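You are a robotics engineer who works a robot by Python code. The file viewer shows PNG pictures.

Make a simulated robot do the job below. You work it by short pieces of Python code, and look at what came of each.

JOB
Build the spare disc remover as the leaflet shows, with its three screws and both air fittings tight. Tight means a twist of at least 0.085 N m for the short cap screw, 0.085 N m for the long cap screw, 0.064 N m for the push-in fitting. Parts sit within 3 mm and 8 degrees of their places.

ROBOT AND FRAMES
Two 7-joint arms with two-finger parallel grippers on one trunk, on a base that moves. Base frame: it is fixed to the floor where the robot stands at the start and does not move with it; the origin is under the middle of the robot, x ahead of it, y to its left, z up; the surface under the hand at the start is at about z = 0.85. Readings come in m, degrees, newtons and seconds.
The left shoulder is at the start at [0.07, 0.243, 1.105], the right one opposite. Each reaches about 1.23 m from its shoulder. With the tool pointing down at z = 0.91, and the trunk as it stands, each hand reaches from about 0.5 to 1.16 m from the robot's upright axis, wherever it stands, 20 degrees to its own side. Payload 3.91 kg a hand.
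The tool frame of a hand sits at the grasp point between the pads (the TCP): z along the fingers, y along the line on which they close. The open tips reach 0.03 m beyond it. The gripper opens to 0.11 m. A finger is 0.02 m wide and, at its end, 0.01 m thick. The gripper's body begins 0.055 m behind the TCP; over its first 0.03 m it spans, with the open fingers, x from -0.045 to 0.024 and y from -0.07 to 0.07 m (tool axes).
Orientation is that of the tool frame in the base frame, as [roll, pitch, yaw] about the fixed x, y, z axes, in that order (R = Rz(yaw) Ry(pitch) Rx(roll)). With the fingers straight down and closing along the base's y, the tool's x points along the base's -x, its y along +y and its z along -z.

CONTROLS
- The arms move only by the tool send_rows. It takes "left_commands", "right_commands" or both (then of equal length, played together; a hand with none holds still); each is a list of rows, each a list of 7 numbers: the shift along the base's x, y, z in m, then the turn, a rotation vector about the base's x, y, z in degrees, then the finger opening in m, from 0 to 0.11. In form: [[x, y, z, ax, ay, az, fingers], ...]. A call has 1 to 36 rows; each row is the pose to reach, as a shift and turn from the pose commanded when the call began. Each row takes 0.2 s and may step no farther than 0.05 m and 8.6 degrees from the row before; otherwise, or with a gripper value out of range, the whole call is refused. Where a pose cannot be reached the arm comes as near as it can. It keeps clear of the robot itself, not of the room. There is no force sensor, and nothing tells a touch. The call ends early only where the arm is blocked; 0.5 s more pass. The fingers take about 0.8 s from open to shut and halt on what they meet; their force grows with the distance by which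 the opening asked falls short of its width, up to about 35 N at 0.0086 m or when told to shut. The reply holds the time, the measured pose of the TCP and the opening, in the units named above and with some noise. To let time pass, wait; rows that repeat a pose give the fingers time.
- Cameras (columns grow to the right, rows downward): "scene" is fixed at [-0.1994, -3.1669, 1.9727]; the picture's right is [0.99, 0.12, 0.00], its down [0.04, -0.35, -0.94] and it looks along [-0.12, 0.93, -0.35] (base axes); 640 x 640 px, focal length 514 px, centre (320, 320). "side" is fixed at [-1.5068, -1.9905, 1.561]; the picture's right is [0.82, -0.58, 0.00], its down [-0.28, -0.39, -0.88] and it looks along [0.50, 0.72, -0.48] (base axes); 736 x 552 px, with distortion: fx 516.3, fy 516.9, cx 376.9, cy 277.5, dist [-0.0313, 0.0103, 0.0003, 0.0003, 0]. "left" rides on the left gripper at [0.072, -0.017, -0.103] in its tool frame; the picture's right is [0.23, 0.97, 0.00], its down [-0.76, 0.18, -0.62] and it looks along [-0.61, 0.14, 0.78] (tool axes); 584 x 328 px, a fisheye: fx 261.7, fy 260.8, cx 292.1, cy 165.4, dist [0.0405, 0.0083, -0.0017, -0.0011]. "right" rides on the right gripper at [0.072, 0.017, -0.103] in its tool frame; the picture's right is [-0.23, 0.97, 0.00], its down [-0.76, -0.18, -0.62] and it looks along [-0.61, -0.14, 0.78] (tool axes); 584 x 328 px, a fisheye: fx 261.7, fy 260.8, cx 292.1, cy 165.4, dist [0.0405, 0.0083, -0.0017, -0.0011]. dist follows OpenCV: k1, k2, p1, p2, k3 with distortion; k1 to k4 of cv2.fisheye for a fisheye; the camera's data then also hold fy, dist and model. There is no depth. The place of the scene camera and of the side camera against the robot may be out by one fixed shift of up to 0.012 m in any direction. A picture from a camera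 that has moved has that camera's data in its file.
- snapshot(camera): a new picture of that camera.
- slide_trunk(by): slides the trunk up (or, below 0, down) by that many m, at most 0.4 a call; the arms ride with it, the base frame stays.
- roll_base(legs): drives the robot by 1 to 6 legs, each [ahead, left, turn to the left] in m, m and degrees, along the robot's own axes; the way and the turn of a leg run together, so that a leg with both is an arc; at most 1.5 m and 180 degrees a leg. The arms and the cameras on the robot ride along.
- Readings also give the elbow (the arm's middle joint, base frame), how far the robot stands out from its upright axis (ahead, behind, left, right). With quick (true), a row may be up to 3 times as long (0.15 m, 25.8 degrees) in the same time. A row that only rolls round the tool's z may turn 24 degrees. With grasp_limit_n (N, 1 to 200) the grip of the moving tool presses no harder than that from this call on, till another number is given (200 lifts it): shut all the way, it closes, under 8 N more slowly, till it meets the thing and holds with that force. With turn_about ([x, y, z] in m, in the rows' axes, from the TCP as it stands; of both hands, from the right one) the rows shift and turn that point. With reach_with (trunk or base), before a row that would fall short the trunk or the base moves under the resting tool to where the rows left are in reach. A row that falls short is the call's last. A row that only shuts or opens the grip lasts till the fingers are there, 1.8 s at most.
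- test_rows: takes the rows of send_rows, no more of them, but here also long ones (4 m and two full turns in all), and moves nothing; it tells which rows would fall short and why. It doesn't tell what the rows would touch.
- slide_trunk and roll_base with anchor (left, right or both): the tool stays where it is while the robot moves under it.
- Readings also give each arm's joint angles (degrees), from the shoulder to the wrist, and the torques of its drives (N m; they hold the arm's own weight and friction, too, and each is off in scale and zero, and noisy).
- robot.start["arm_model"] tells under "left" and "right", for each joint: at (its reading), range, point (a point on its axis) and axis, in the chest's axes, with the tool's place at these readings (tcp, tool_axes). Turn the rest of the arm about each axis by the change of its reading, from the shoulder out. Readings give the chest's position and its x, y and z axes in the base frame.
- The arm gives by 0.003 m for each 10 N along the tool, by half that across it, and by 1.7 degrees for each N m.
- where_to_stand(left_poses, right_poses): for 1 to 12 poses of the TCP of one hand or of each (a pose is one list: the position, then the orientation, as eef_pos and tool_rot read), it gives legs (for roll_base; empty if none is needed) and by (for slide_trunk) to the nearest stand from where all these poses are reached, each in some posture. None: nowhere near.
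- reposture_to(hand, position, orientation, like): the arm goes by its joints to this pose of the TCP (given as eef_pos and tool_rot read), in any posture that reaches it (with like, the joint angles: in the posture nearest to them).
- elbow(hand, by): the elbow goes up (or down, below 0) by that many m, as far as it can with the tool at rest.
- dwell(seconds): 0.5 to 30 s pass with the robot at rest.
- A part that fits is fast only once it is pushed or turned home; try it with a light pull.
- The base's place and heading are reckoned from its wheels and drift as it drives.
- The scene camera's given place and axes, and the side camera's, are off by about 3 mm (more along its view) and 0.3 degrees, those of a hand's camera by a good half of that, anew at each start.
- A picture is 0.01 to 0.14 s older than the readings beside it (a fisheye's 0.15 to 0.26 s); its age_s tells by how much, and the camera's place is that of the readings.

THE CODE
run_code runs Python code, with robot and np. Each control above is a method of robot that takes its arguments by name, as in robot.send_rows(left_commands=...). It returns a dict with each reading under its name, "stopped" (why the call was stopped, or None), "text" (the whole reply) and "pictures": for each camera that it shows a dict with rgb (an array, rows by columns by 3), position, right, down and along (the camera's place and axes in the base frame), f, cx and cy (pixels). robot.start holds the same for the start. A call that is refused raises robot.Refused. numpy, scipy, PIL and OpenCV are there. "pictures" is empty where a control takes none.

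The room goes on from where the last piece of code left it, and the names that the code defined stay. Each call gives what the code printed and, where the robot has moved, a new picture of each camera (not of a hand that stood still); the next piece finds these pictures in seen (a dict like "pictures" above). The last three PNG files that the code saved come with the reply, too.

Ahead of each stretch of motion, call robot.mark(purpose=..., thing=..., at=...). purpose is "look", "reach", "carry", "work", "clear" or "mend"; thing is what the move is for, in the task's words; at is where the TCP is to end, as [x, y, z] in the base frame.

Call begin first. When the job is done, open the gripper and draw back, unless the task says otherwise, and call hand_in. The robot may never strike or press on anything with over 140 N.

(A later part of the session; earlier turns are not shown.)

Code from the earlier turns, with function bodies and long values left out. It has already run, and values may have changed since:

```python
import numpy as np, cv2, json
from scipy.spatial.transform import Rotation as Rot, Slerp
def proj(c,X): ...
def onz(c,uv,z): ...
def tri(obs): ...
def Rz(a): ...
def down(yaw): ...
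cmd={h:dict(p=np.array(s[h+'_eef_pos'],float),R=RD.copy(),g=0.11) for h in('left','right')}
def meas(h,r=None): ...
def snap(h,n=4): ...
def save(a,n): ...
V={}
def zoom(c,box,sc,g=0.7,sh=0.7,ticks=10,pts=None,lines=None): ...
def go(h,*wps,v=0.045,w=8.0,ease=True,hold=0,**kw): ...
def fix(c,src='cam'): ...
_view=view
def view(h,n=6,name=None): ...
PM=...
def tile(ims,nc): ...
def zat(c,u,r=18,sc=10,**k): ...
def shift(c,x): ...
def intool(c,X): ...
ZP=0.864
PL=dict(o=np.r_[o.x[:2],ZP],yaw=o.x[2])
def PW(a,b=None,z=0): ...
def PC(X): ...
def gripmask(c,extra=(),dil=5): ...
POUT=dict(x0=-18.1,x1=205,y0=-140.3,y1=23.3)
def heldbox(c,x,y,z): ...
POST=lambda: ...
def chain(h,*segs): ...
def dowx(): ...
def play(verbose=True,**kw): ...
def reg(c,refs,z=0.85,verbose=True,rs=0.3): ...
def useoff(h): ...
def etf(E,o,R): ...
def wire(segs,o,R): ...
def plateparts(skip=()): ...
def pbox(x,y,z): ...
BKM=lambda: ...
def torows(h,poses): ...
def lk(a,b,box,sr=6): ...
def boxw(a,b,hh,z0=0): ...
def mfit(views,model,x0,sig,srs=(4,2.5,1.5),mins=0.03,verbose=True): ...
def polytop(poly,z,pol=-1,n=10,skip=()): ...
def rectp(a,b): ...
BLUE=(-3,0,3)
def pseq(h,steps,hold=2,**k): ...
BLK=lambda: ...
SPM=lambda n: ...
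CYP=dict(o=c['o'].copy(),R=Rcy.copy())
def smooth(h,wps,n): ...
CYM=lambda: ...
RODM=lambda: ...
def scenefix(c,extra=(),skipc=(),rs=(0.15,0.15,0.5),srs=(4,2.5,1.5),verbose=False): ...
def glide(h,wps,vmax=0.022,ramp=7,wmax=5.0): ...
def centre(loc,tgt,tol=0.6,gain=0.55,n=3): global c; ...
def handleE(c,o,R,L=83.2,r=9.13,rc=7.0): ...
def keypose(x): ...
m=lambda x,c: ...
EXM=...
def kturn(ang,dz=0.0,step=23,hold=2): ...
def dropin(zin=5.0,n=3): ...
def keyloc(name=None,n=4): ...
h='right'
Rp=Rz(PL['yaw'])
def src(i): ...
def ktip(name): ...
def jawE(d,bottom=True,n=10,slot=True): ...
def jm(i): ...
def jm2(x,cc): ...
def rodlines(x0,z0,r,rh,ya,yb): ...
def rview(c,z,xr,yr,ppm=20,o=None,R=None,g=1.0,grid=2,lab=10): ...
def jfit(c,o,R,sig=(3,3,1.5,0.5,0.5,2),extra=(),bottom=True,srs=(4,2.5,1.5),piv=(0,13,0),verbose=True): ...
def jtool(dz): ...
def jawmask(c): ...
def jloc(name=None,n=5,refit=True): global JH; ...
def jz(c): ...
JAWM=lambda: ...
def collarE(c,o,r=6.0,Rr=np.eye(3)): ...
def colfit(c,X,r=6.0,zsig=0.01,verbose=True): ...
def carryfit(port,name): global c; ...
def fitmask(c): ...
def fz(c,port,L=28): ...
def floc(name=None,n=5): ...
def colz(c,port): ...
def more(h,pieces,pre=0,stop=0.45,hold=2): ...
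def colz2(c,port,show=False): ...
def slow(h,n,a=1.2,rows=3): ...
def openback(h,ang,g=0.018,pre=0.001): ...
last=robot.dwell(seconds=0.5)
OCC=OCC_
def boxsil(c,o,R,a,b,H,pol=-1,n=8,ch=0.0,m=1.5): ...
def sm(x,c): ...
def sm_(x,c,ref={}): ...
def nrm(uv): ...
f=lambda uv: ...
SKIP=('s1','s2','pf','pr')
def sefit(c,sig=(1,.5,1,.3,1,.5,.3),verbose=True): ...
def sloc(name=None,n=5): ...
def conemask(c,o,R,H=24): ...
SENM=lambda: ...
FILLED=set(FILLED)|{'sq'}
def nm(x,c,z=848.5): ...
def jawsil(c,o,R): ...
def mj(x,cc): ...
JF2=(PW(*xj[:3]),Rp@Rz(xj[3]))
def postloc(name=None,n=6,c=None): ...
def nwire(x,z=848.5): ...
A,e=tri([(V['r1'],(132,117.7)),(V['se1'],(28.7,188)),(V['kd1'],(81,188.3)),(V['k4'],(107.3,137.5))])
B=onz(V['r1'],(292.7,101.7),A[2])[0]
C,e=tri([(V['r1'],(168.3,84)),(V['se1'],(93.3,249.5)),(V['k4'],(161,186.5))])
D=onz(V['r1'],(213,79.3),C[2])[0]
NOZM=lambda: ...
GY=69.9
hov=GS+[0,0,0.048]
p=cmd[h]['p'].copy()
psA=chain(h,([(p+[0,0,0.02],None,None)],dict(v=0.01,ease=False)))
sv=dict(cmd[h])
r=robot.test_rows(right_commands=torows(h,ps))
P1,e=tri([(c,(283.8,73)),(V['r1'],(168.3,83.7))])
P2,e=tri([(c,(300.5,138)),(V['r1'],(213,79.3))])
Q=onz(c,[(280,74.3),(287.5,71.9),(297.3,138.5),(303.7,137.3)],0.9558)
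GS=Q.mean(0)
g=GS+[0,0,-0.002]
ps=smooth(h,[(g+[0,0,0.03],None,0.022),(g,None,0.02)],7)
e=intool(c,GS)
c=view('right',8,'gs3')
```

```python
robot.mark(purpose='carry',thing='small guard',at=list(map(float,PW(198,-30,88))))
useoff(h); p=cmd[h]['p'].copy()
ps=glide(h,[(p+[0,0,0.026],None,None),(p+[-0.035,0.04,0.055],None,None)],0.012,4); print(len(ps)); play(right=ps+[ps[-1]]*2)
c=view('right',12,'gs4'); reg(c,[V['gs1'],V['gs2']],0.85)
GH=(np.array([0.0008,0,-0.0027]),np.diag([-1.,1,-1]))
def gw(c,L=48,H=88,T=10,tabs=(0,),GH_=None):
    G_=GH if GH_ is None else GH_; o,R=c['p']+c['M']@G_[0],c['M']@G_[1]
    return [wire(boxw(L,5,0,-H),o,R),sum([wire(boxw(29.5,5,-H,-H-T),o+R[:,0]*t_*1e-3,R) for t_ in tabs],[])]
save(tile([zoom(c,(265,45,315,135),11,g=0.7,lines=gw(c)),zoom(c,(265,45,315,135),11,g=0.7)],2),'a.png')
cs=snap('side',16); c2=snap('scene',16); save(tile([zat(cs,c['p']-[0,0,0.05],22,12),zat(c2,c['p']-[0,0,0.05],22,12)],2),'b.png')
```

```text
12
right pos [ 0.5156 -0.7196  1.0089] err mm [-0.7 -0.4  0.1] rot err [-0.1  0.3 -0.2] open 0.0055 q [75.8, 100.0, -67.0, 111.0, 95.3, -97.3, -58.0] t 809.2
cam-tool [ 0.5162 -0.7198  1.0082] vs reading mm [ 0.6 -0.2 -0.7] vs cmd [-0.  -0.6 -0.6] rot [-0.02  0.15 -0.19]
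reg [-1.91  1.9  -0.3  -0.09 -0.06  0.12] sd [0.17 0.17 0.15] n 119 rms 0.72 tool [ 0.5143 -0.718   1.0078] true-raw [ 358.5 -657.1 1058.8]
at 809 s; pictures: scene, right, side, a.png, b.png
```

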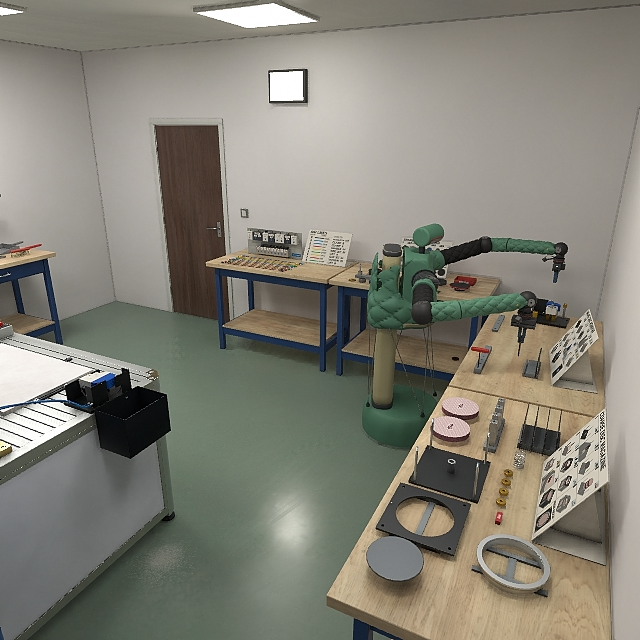

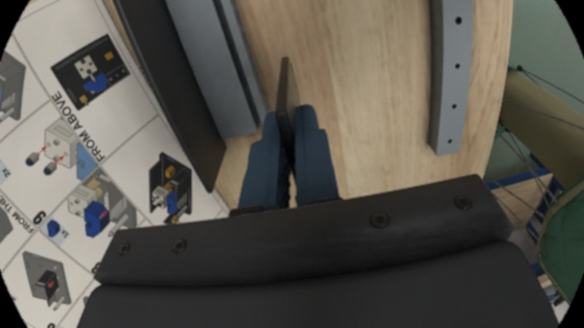

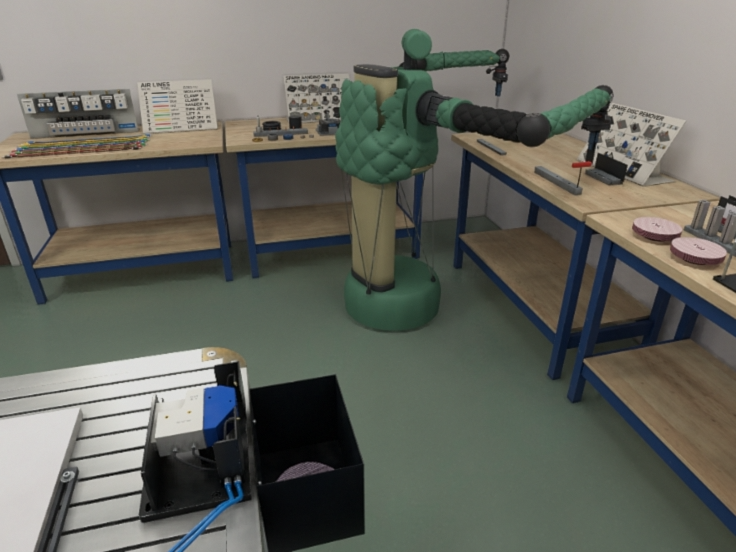

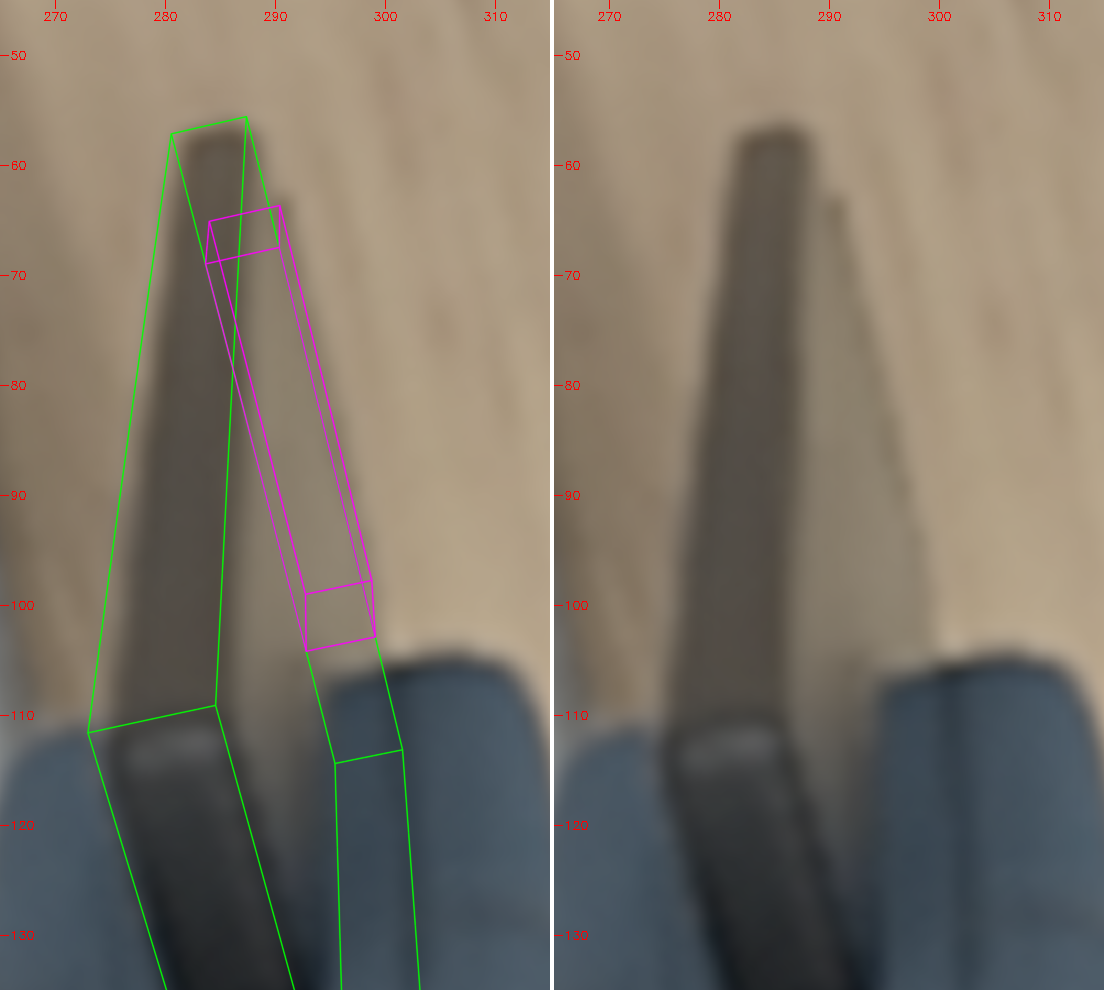

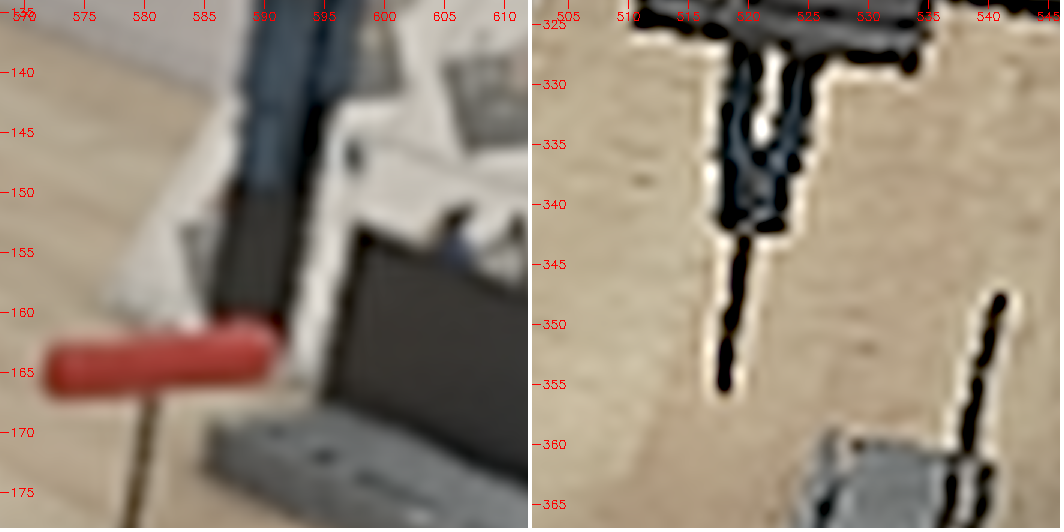

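```python
GREF=V['gs4']; GH=(np.array([0.0010,0.0005,-0.0027]),np.diag([-1.,1,-1])); TB=np.array([0.0010,0.00045,0.0973])
M=down(PL['yaw']+90); tp=PW(198,-30,8)-M@TB+Rp@[0.0005,0.0003,0]
p=cmd[h]['p'].copy()
ps=glide(h,[((0.62,-0.50,1.015),down(69),None),(tp+Rp@[0.008,-0.10,0.035],M,None),(tp+Rp@[0,-0.01,0.016],None,None),(tp,None,None)],0.024,6,wmax=5)
print(len(ps),[np.round(PC(q[0]+q[1]@TB)).tolist() for q in ps[-16::2]])
r=robot.test_rows(right_commands=torows(h,ps[::2])); print(r['text'][:200])
if 'every row' in r['text']:
    play(right=ps+[ps[-1]]*2)
    def gmask(c): return [heldbox(c,(-.025,.027),(-.0035,.0045),(-.004,.099))]
    c=fix(_view(h,12,'gs5')); scenefix(c,gmask(c)+EXM,SKIP,verbose=True); print(PC(c['p']+c['M']@TB),lk(GREF,c,(277,108,290,122)),last['right_opening'])
    sl=[np.array([PW(198+a,-30+b,0) for a,b in rectp(6,30)*2])]
    save(tile([zoom(c,(265,40,315,135),11,g=0.5,lines=gw(c,H=89,T=11)+[sl]),zoom(c,(265,40,315,135),11,g=0.5)],2),'a.png')
```

```text
41 [[159.0, -299.0, 47.0], [172.0, -253.0, 46.0], [185.0, -207.0, 45.0], [198.0, -161.0, 44.0], [205.0, -115.0, 40.0], [201.0, -68.0, 30.0], [199.0, -38.0, 17.0], [199.0, -30.0, 8.0]]
every row is in reach
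right pos [ 0.968  -0.0377  0.9693] err mm [ 0.1 -0.3  0. ] rot err [0.1 0.  0.1] open 0.0055 q [86.0, 18.2, -75.9, 67.0, 81.0, -99.6, -17.8] t 819.1
fit [-0.74  0.94  1.04 -0.   -0.05  0.05] sd [0.48 0.57 0.46] n [14, 17] med 0.14 out 0
[197.2132 -28.4448   8.1823] (array([ 0.3712, -0.3817]), np.float32(0.8646097)) 0.0055
at 819 s; pictures: scene, right, side, a.png
```

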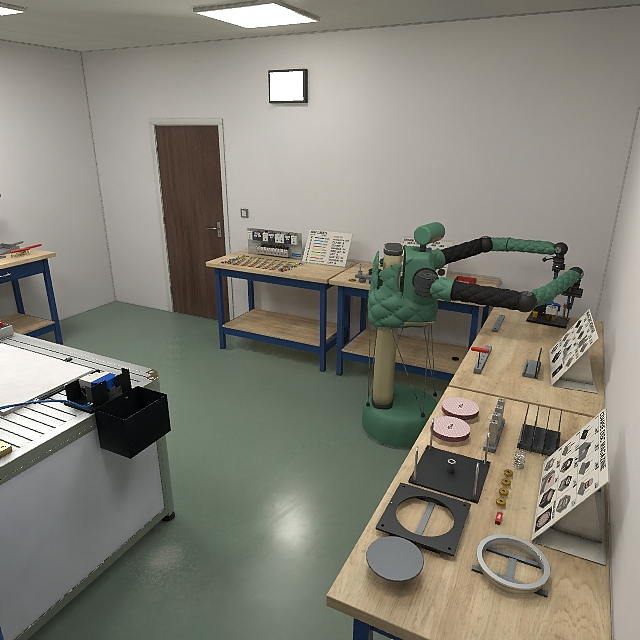

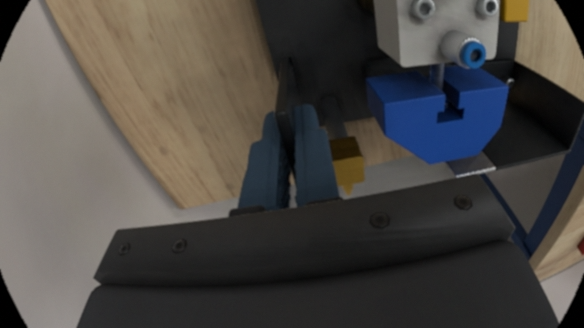

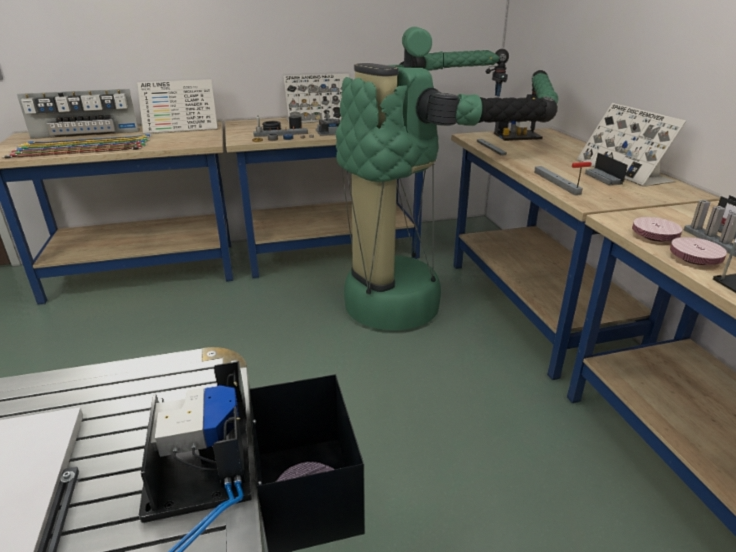

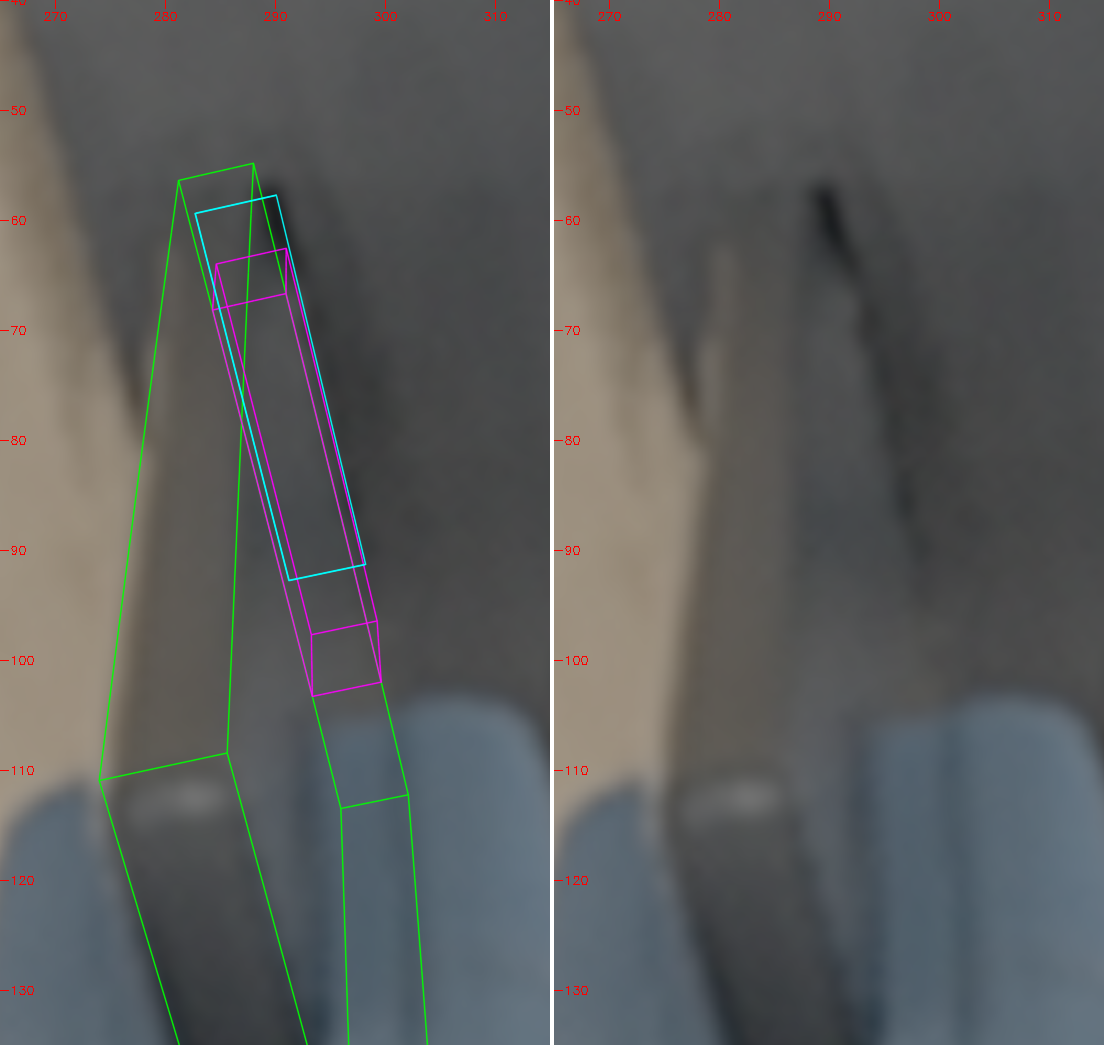

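```python
def fullfix(c,extra=(),skip=(),sig=(2,2,1.2,.15,.15,.4),verbose=True,jaw=True):
    fix(c); sk=set(FILLED)|set(skip); q=PC(c['position'])
    for n,cond in(('N',q[0]<POUT['x0']),('F',q[0]>POUT['x1']),('L',q[1]>POUT['y1']),('R',q[1]<POUT['y0'])):
        if cond: sk.add(n)
    D=plateparts(sk); Ep=np.vstack([np.c_[v,np.cross(v[:,3:6],[0,0,1.])] if v.shape[1]==7 else v for v in D.values()])
    mp=gripmask(c,BKM()+[POST(),BLK(),SPM('s1'),SPM('s2'),CYM(),RODM()]+dowx()+OCC+list(extra))
    Ec=polytop([(x_,y_-0.42) for x_,y_ in rectp(57.86,57.63)],0,-1,14); qq=(c['position']-CYP['o'])@Rp; Ec=etf(Ec[((qq-Ec[:,:3])*Ec[:,3:6]).sum(1)<-0.003],CYP['o'],Rp)
    occ=[o_ for o_ in OCC if o_ is not OCC[0]]
    G=[(Ep,mp,None),(Ec,gripmask(c,OCC[1:3]+EXM+list(extra),dil=3),None)]+([(jawsil(c,*JF2),gripmask(c,OCC[1:3]+list(extra)),BLUE)] if jaw else [])
    G=[g_ for g_ in G if len(g_[0])]; cs=[dict(c) for g_ in G]
    def m(x,cc):
        Q=Rot.from_rotvec(np.radians(x[3:6])).as_matrix(); E=G[[k is cc for k in cs].index(True)][0].copy(); E[:,:3]=(E[:,:3]-c['position']-x[:3]*1e-3)@Q+c['position']; return E
    x=mfit([(cc,g_[1],g_[2]) for cc,g_ in zip(cs,G)],m,np.zeros(6),sig,srs=(4,2.5,1.5),mins=0.03,verbose=verbose)
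    c['ep']=np.vstack([cc['ep'] for cc in cs]); shift(c,x); return c
def showep(c,box,sc,**k):
    a=zoom(c,box,sc,**k)
    for u in (c['ep']-box[:2])*sc: cv2.circle(a,(int(round(u[0])),int(round(u[1]))),2,(255,0,0),-1)
    return a
fullfix(c,gmask(c)); print(PC(c['p']+c['M']@TB),'slot corner',proj(c,PW(195,-45,0)),PC(onz(c,(290.4,56.7),ZP)[0]))
save(showep(c,(240,0,560,180),3.6,g=0.5),'a.png')
```

```text
mfit [-0.84  0.19  1.12  0.21 -0.08 -0.25] 
  sd [0.32 0.26 0.17 0.08 0.08 0.11] n [14, 10, 48] med 0.1 out 0
[197.5896 -28.5335   8.4942] slot corner [[290.4418  57.5931]] [194.8603 -45.7307   0.    ]
at 819 s; pictures: a.png
```

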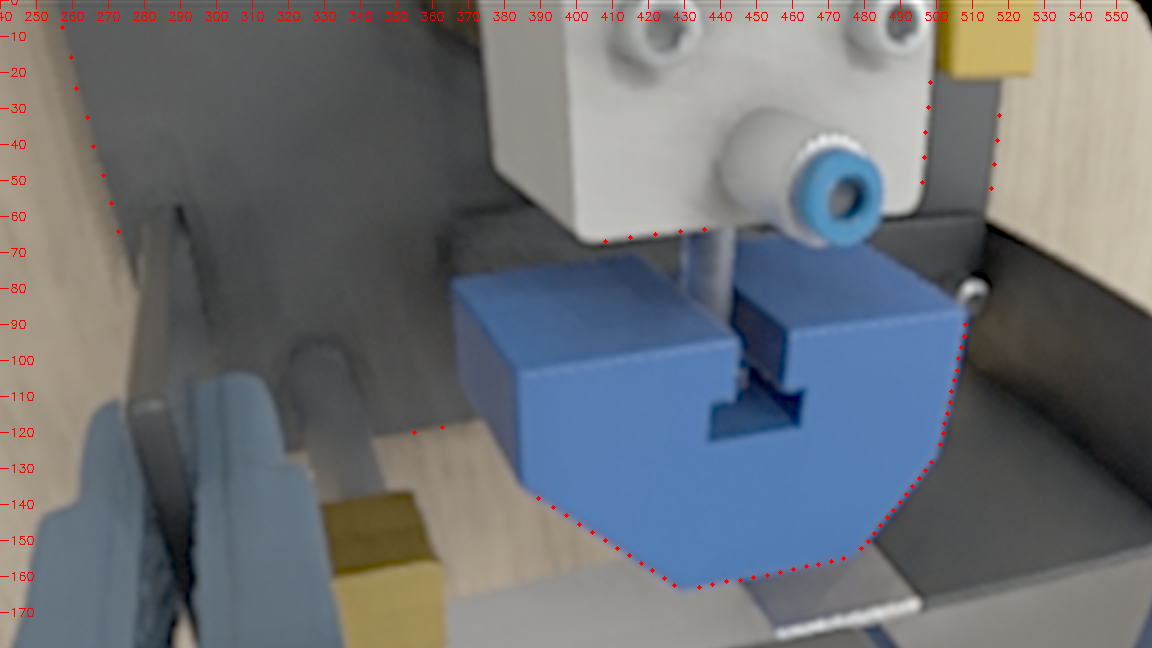

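```python
def slotfit(name,ks,alongx):
    def m(x,cc):
        a,b=(x[2],x[3]) if alongx else (x[3],x[2]); return etf(polytop(rectp(a,b),0,1,8),PW(x[0],x[1],0),Rp)
    return mfit([(V[k],np.zeros((328,584),np.uint8),None) for k in ks],m,[*PM[name],30,6],[1,1,2,1],srs=(2.5,1.5))
for k in('nz4','nz10','nz13'): slotfit('slotC',[k],False)
slotfit('slotC',['fa6','fa10'],False); slotfit('slotC',['j4','j7'],False)
slotfit('slotA',['se4','se6'],True); slotfit('slotA',['fb7','fb11'],True); slotfit('slotB',['fa5','fb6','fb10'],True); slotfit('slotB',['se6'],True)
save(tile([zat(V['nz10'],PW('slotC',0),24,10,g=.5),zat(V['se6'],PW('slotA',0),36,6.6,g=.5)],2),'a.png')
```

```text
mfit [198.02 -30.13  30.13   6.08] 
  sd [0.08 0.08 0.16 0.16] n [32] med 0.07 out 0
mfit [197.96 -30.05  30.18   6.19] 
  sd [0.08 0.08 0.16 0.15] n [32] med 0.02 out 0
mfit [198.02 -29.99  30.19   6.15] 
  sd [0.07 0.07 0.15 0.14] n [32] med 0.01 out 0
mfit [198.1  -29.89  30.35   6.02] 
  sd [0.06 0.07 0.15 0.12] n [31, 26] med 0.08 out 0
mfit [198.08 -30.11  29.97   5.82] 
  sd [0.06 0.06 0.13 0.13] n [32, 32] med 0.08 out 0
mfit [  34.07 -128.92   30.57    6.35] 
  sd [0.04 0.04 0.08 0.08] n [32, 32] med 0.08 out 0
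mfit [  33.73 -128.93   29.55    5.39] 
  sd [0.07 0.07 0.14 0.15] n [32, 32] med 0.13 out 0
mfit [ 157.9  -128.91   29.6     5.71] 
  sd [0.05 0.05 0.1  0.11] n [32, 32, 32] med 0.09 out 0
mfit [ 158.56 -129.     29.95    6.05] 
  sd [0.1  0.07 0.19 0.13] n [32] med 0.05 out 0
at 819 s; pictures: a.png
```

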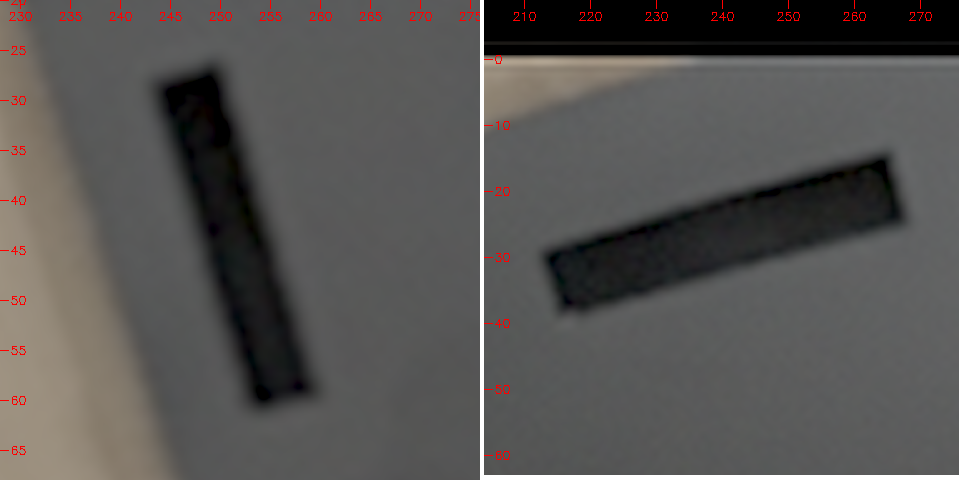

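```python
TB=np.array([0.00125,0.00045,0.0973]); sl=[np.array([PW(198+a,-30+b,0) for a,b in rectp(6,30)*2])]
def gloc(name=None,n=6):
    c=_view(h,n,name); fullfix(c,gmask(c),verbose=False); t=PC(c['p']+c['M']@TB); rv=np.degrees(Rot.from_matrix(Rp.T@c['M']@M.T@Rp).as_rotvec())
    print('  tab',np.round(t,2),'rot',np.round(rv,2),'px',np.round(lk(V['gs5'],c,(277,108,290,122))[0],2),'tq1',last['right_joint torques'][0]); return c,t
tg=np.array([198,-30.1]); t=PC(c['p']+c['M']@TB)
pseq(h,[(((tg[0]-t[0])*.6,(tg[1]-t[1])*.6,2.5-t[2]),2.5)],verbose=False)
t,ok=centre(gloc,tg,0.45,0.55,3); print(ok); c1=c
if np.hypot(*(tg-t[:2]))<0.7:
    pseq(h,[(((tg[0]-t[0])*.4,(tg[1]-t[1])*.4,-4.5-t[2]),1.6)],verbose=False); c,t=gloc('gs6')
save(tile([zoom(k,(270,45,310,120),12,g=0.5,lines=[sl]) for k in(c1,c)],2),'a.png')
```

```text
Traceback (most recent call last):
  File "code182", line 4, in centre
    c,t=loc(); e=np.array(tgt)-t[:2]
        ~~~^^
  File "code292", line 3, in gloc
    c=_view(h,n,name); fullfix(c,gmask(c),verbose=False); t=PC(c['p']+c['M']@TB); rv=np.degrees(Rot.from_matrix(Rp.T@c['M']@M.T@Rp).as_rotvec())
                                 ~~~~~^^^
  File "code289", line 9, in gmask
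    def gmask(c): return [heldbox(c,(-.025,.027),(-.0035,.0045),(-.004,.099))]
                          ~~~~~~~^^^^^^^^^^^^^^^^^^^^^^^^^^^^^^^^^^^^^^^^^^^^
  File "code31", line 4, in heldbox
    def heldbox(c,x,y,z): return c['p']+box(x,y,z)@c['M'].T
                                 ~^^^^^
KeyError: 'p'
at 820 s; pictures: scene, right, side
```

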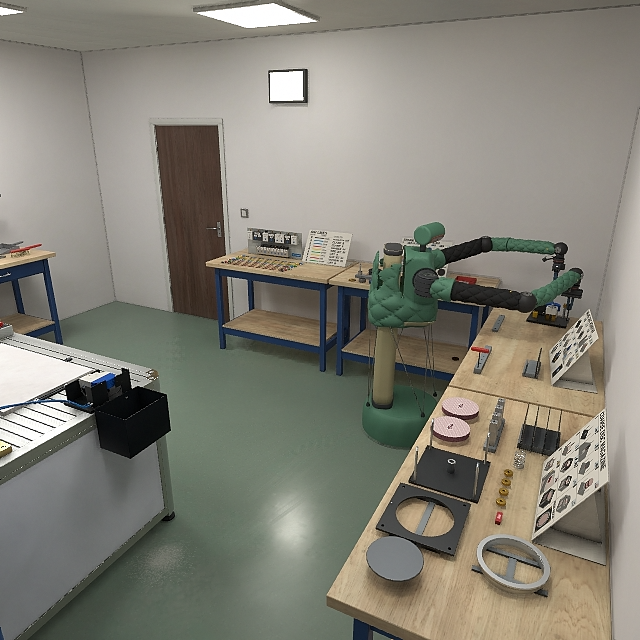

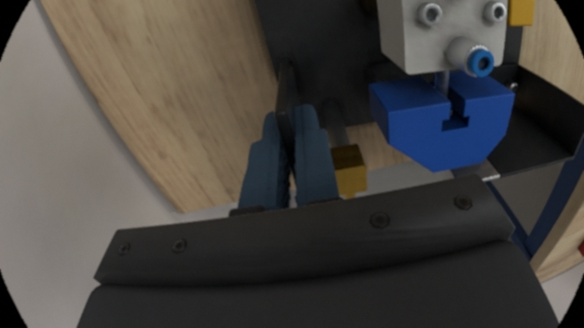

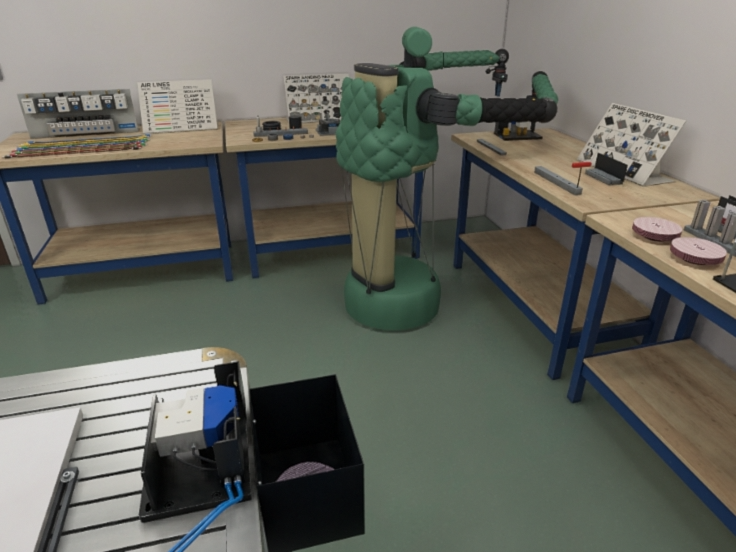

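```python
def gloc(name=None,n=6):
    c=fix(_view(h,n,name)); fullfix(c,gmask(c),verbose=False); t=PC(c['p']+c['M']@TB); rv=np.degrees(Rot.from_matrix(Rp.T@c['M']@M.T@Rp).as_rotvec())
    print('  tab',np.round(t,2),'rot',np.round(rv,2),'px',np.round(lk(V['gs5'],c,(277,108,290,122))[0],2),'tq1',last['right_joint torques'][0]); return c,t
t,ok=centre(gloc,tg,0.45,0.55,3); print(ok); c1=c
if np.hypot(*(tg-t[:2]))<0.7:
    pseq(h,[(((tg[0]-t[0])*.4,(tg[1]-t[1])*.4,-4.5-t[2]),1.6)],verbose=False); c,t=gloc('gs6')
save(tile([zoom(k,(270,45,310,120),12,g=0.5,lines=[sl]) for k in(c1,c)],2),'a.png')
```

```text
tab [197.79 -30.59   2.57] rot [ 0.32  0.15 -0.14] px [ 0.   -0.08] tq1 63.35
  tab [197.4  -30.87   1.62] rot [ 0.28  0.15 -0.1 ] px [-0.01 -0.07] tq1 63.44
  tab [197.44 -30.89   1.61] rot [ 0.08  0.22 -0.18] px [-0.12 -0.13] tq1 63.73
  tab [197.87 -30.84   1.95] rot [-0.04  0.23 -0.15] px [-0.12 -0.11] tq1 62.72
False
at 822 s; pictures: scene, side, a.png
```

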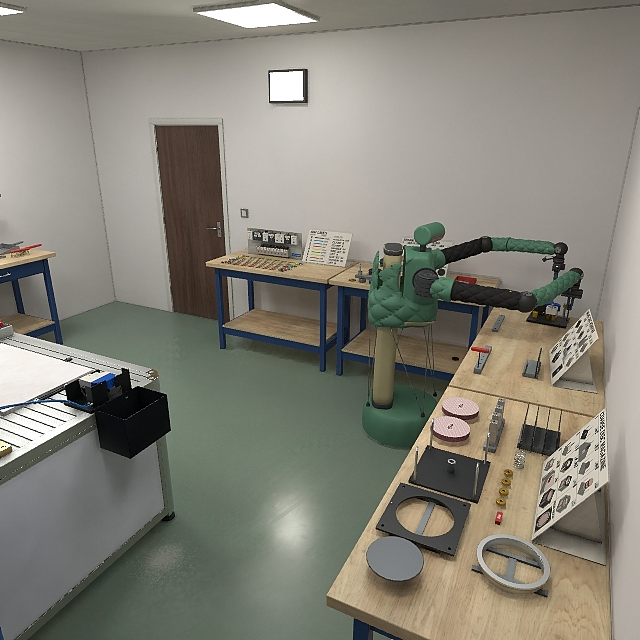

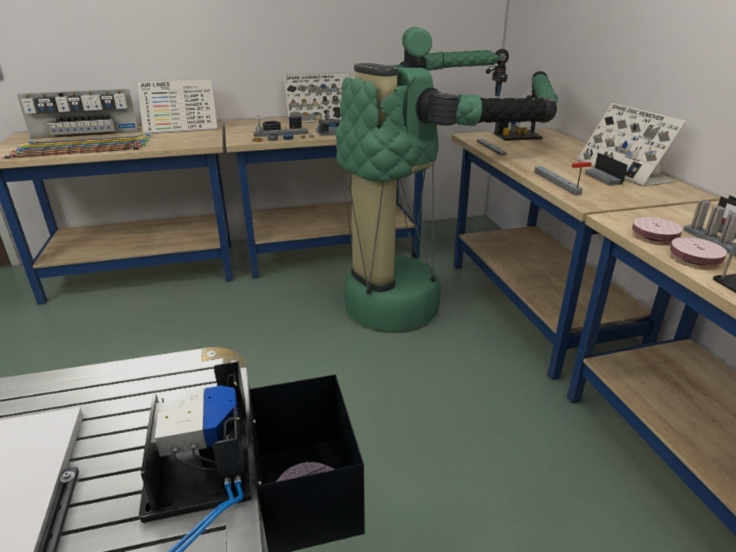

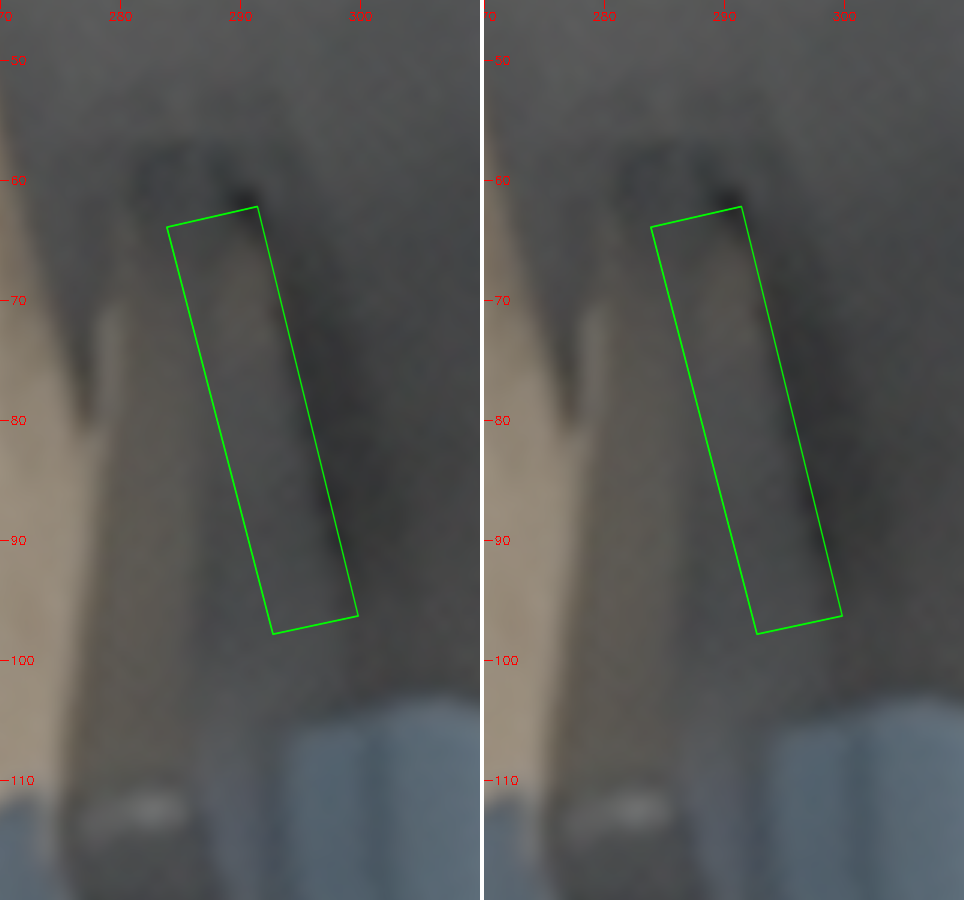

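```python
pseq(h,[((0,-0.5,-5.5),1.4)],verbose=False); c,t=gloc('gs6')
save(tile([zoom(k,(270,45,310,120),12,g=0.5,lines=[sl]) for k in(c1,c)],2),'a.png')
```

```text
tab [198.43 -31.63  -3.56] rot [-0.16  0.19 -0.18] px [-0.06 -0.19] tq1 63.92
at 824 s; pictures: scene, right, side, a.png
```

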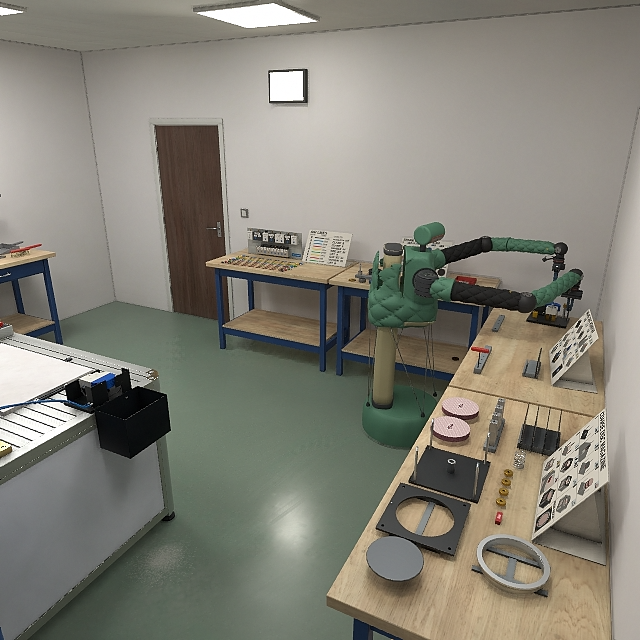

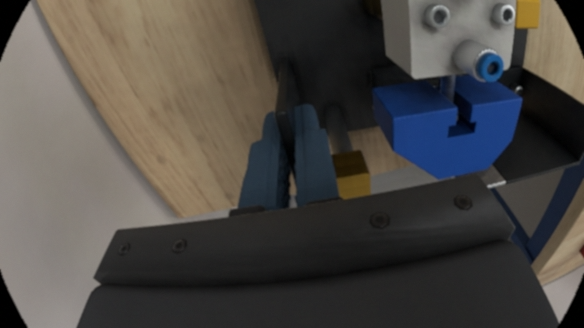

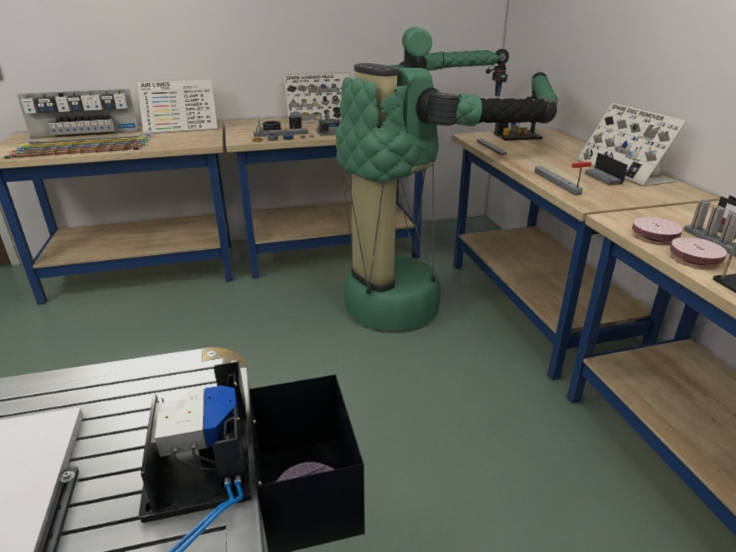

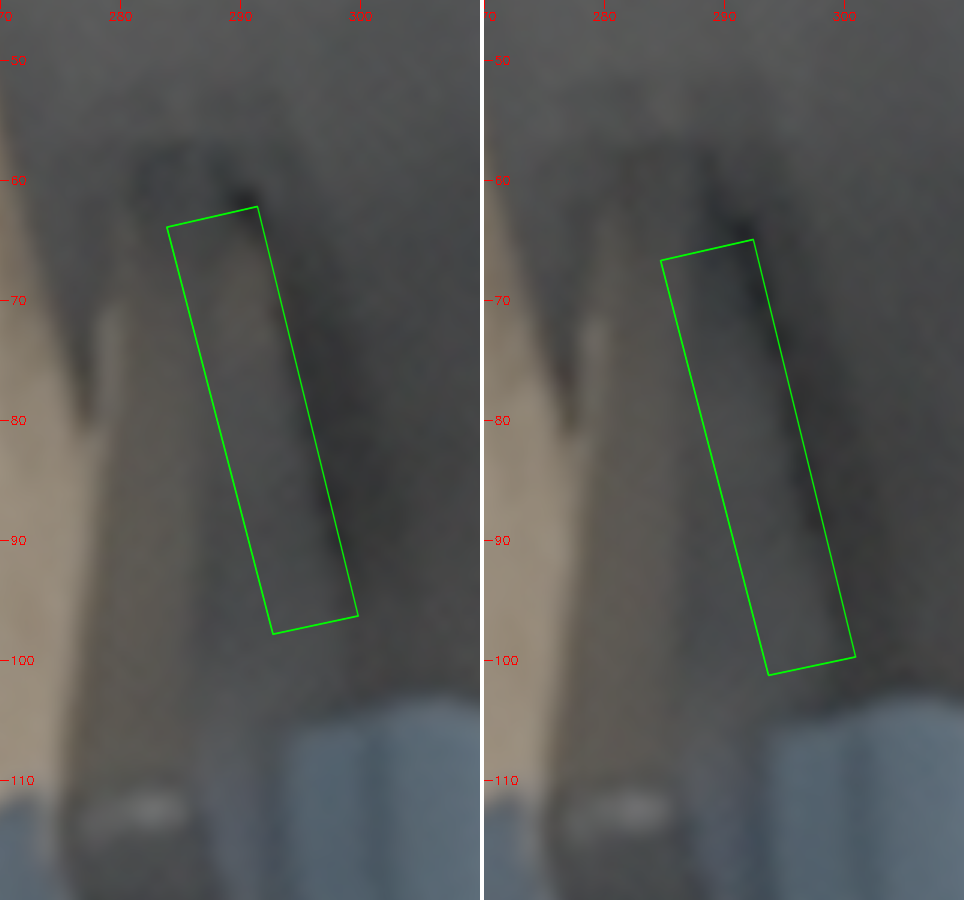

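```python
robot.mark(purpose='work',thing='small guard',at=list(PW(198.4,-31.6,87)))
pseq(h,[((0,0,-11),2)])
c,t=gloc('gs9'); print(PC(meas(h)[0]), last['right_gripper'] if 'right_gripper' in last else [k for k in last if 'right' in k])
save(zoom(c,(130,0,460,328),3,ticks=0),'a.png')
```

```text
right pos [ 0.9678 -0.0387  0.9539] err mm [-0.9 -0.8  7.1] rot err [-0.3  0.1  0.1] open 0.0055 q [85.0, 18.2, -76.1, 66.7, 80.2, -99.1, -18.1] t 825.3
  tab [198.45 -31.54  -8.11] rot [ 0.05  0.02 -0.17] px [ 0.18 -0.11] tq1 50.34
[199.4352 -29.9558  89.9   ] ['right_eef_pos', 'right_tool_rot', 'right_opening', 'right_joint angles', 'right_joint torques', 'right_elbow', "right joints allow a turn about the tool's z of"]
at 825 s; pictures: scene, right, side, a.png
```

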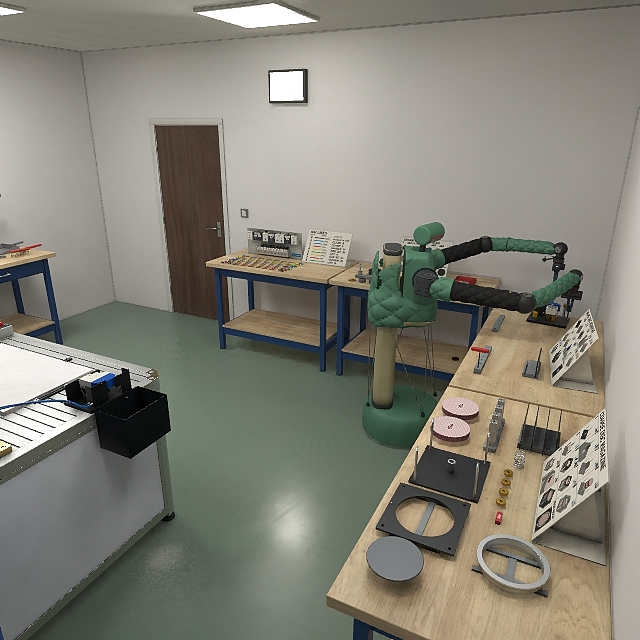

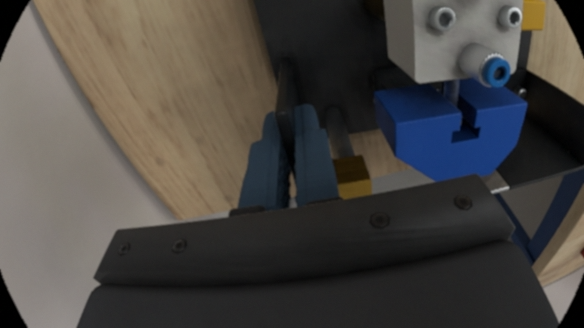

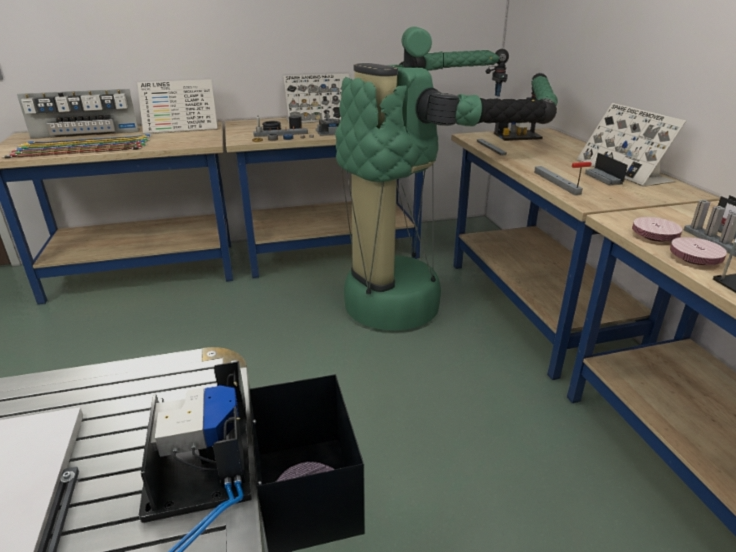

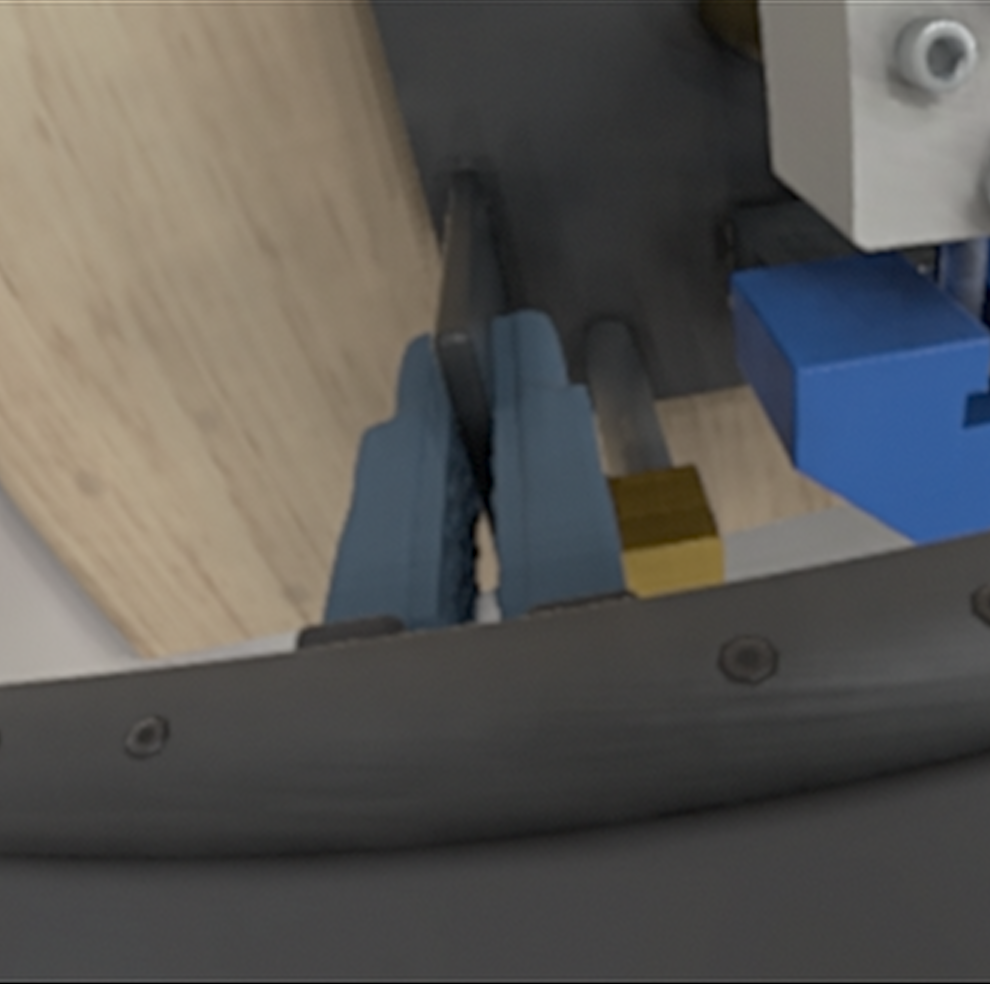

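```python
c=fix(_view(h,12,'gs9')); fullfix(c,gmask(c),verbose=False)
print(GH, TB)
W=gw(c,48,89,11)
a=zoom(c,(262,40,312,130),10,g=0.45,ticks=10); b=zoom(c,(262,40,312,130),10,g=0.45,ticks=10,lines=W+[[np.array([PW(x,y,0) for x,y in [(195.5,-54),(200.5,-54),(200.5,-6),(195.5,-6),(195.5,-54)]])]])
save(tile([a,b],2),'a.png')
cl=V['gs8'] if 'gs8' in V else None
print([k for k in V if k.startswith('gs')])
cL=fix(_view('left',8,'lg1')); save(zoom(cL,(0,0,584,328),2,ticks=0),'b.png')
```

```text
(array([ 0.001 ,  0.0005, -0.0027]), array([[-1.,  0.,  0.],
       [ 0.,  1.,  0.],
       [ 0.,  0., -1.]])) [0.0013 0.0004 0.0973]
['gs1', 'gs2', 'gs3', 'gs4', 'gs5', 'gs6', 'gs9']
at 825 s; pictures: a.png, b.png
```

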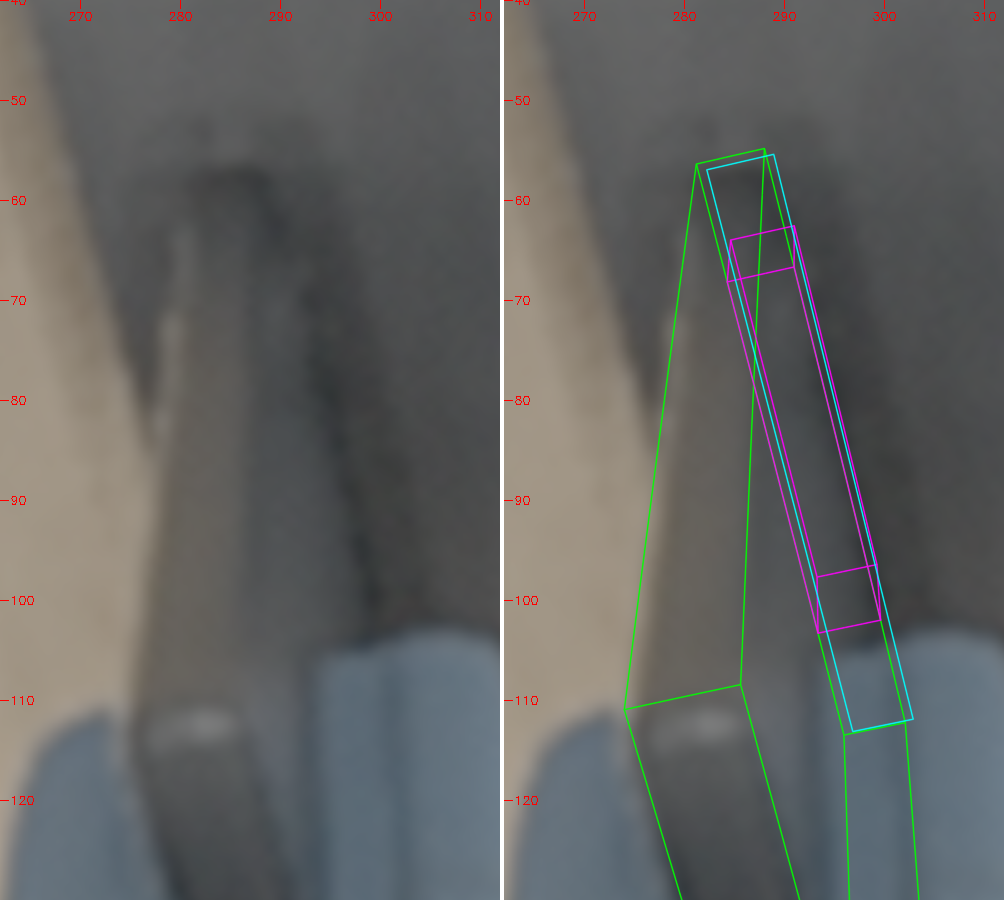

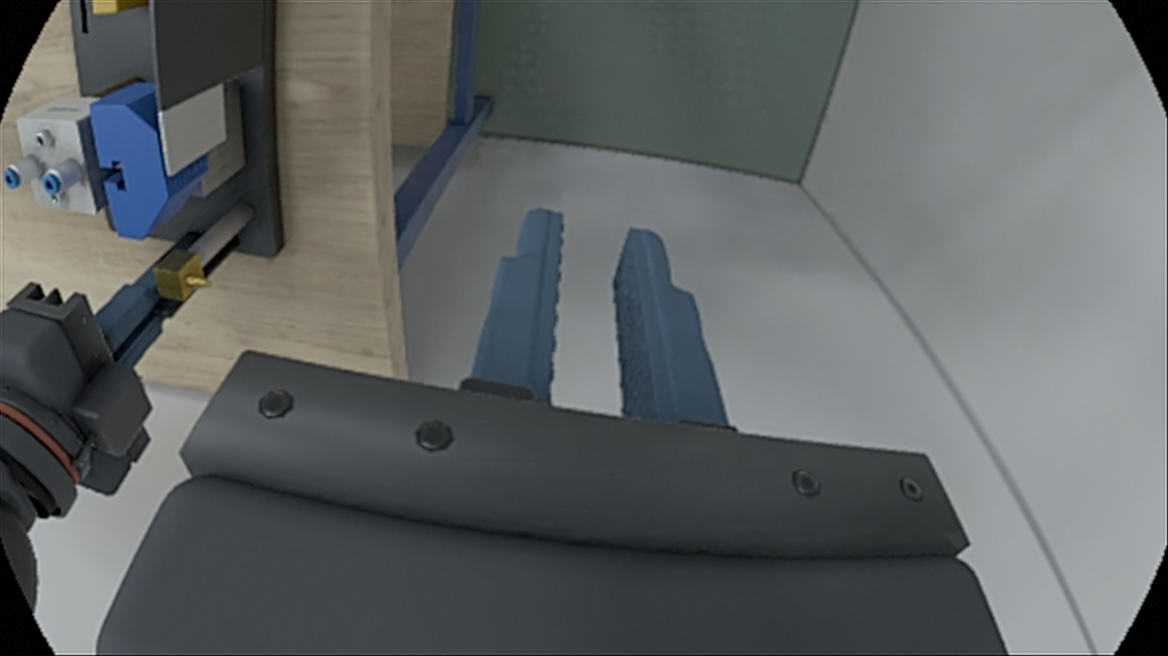

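```python
pseq(h,[((0,0,-4),2)])
c,t=gloc('gs10'); print(PC(meas(h)[0]))
c0=V['gs9']
print(lk(c0,c,(272,50,296,66)), lk(c0,c,(385,5,470,60)))
a=zoom(c0,(262,40,312,130),10,g=0.45,ticks=10); b=zoom(c,(262,40,312,130),10,g=0.45,ticks=10)
save(tile([a,b],2),'a.png')
```

```text
right pos [ 0.9679 -0.0387  0.9539] err mm [-0.8 -0.8 11.1] rot err [-0.3  0.1  0.1] open 0.0055 q [84.9, 18.1, -76.1, 66.6, 80.2, -99.1, -18.2] t 826.4
  tab [198.48 -31.56  -8.09] rot [ 0.02  0.03 -0.15] px [ 0.11 -0.12] tq1 45.5
[199.526  -29.9139  89.9   ]
(array([ 0.1552, -0.0382]), np.float32(0.9755197)) (array([0.0457, 0.0207]), np.float32(0.998773))
at 826 s; pictures: scene, side, a.png
```

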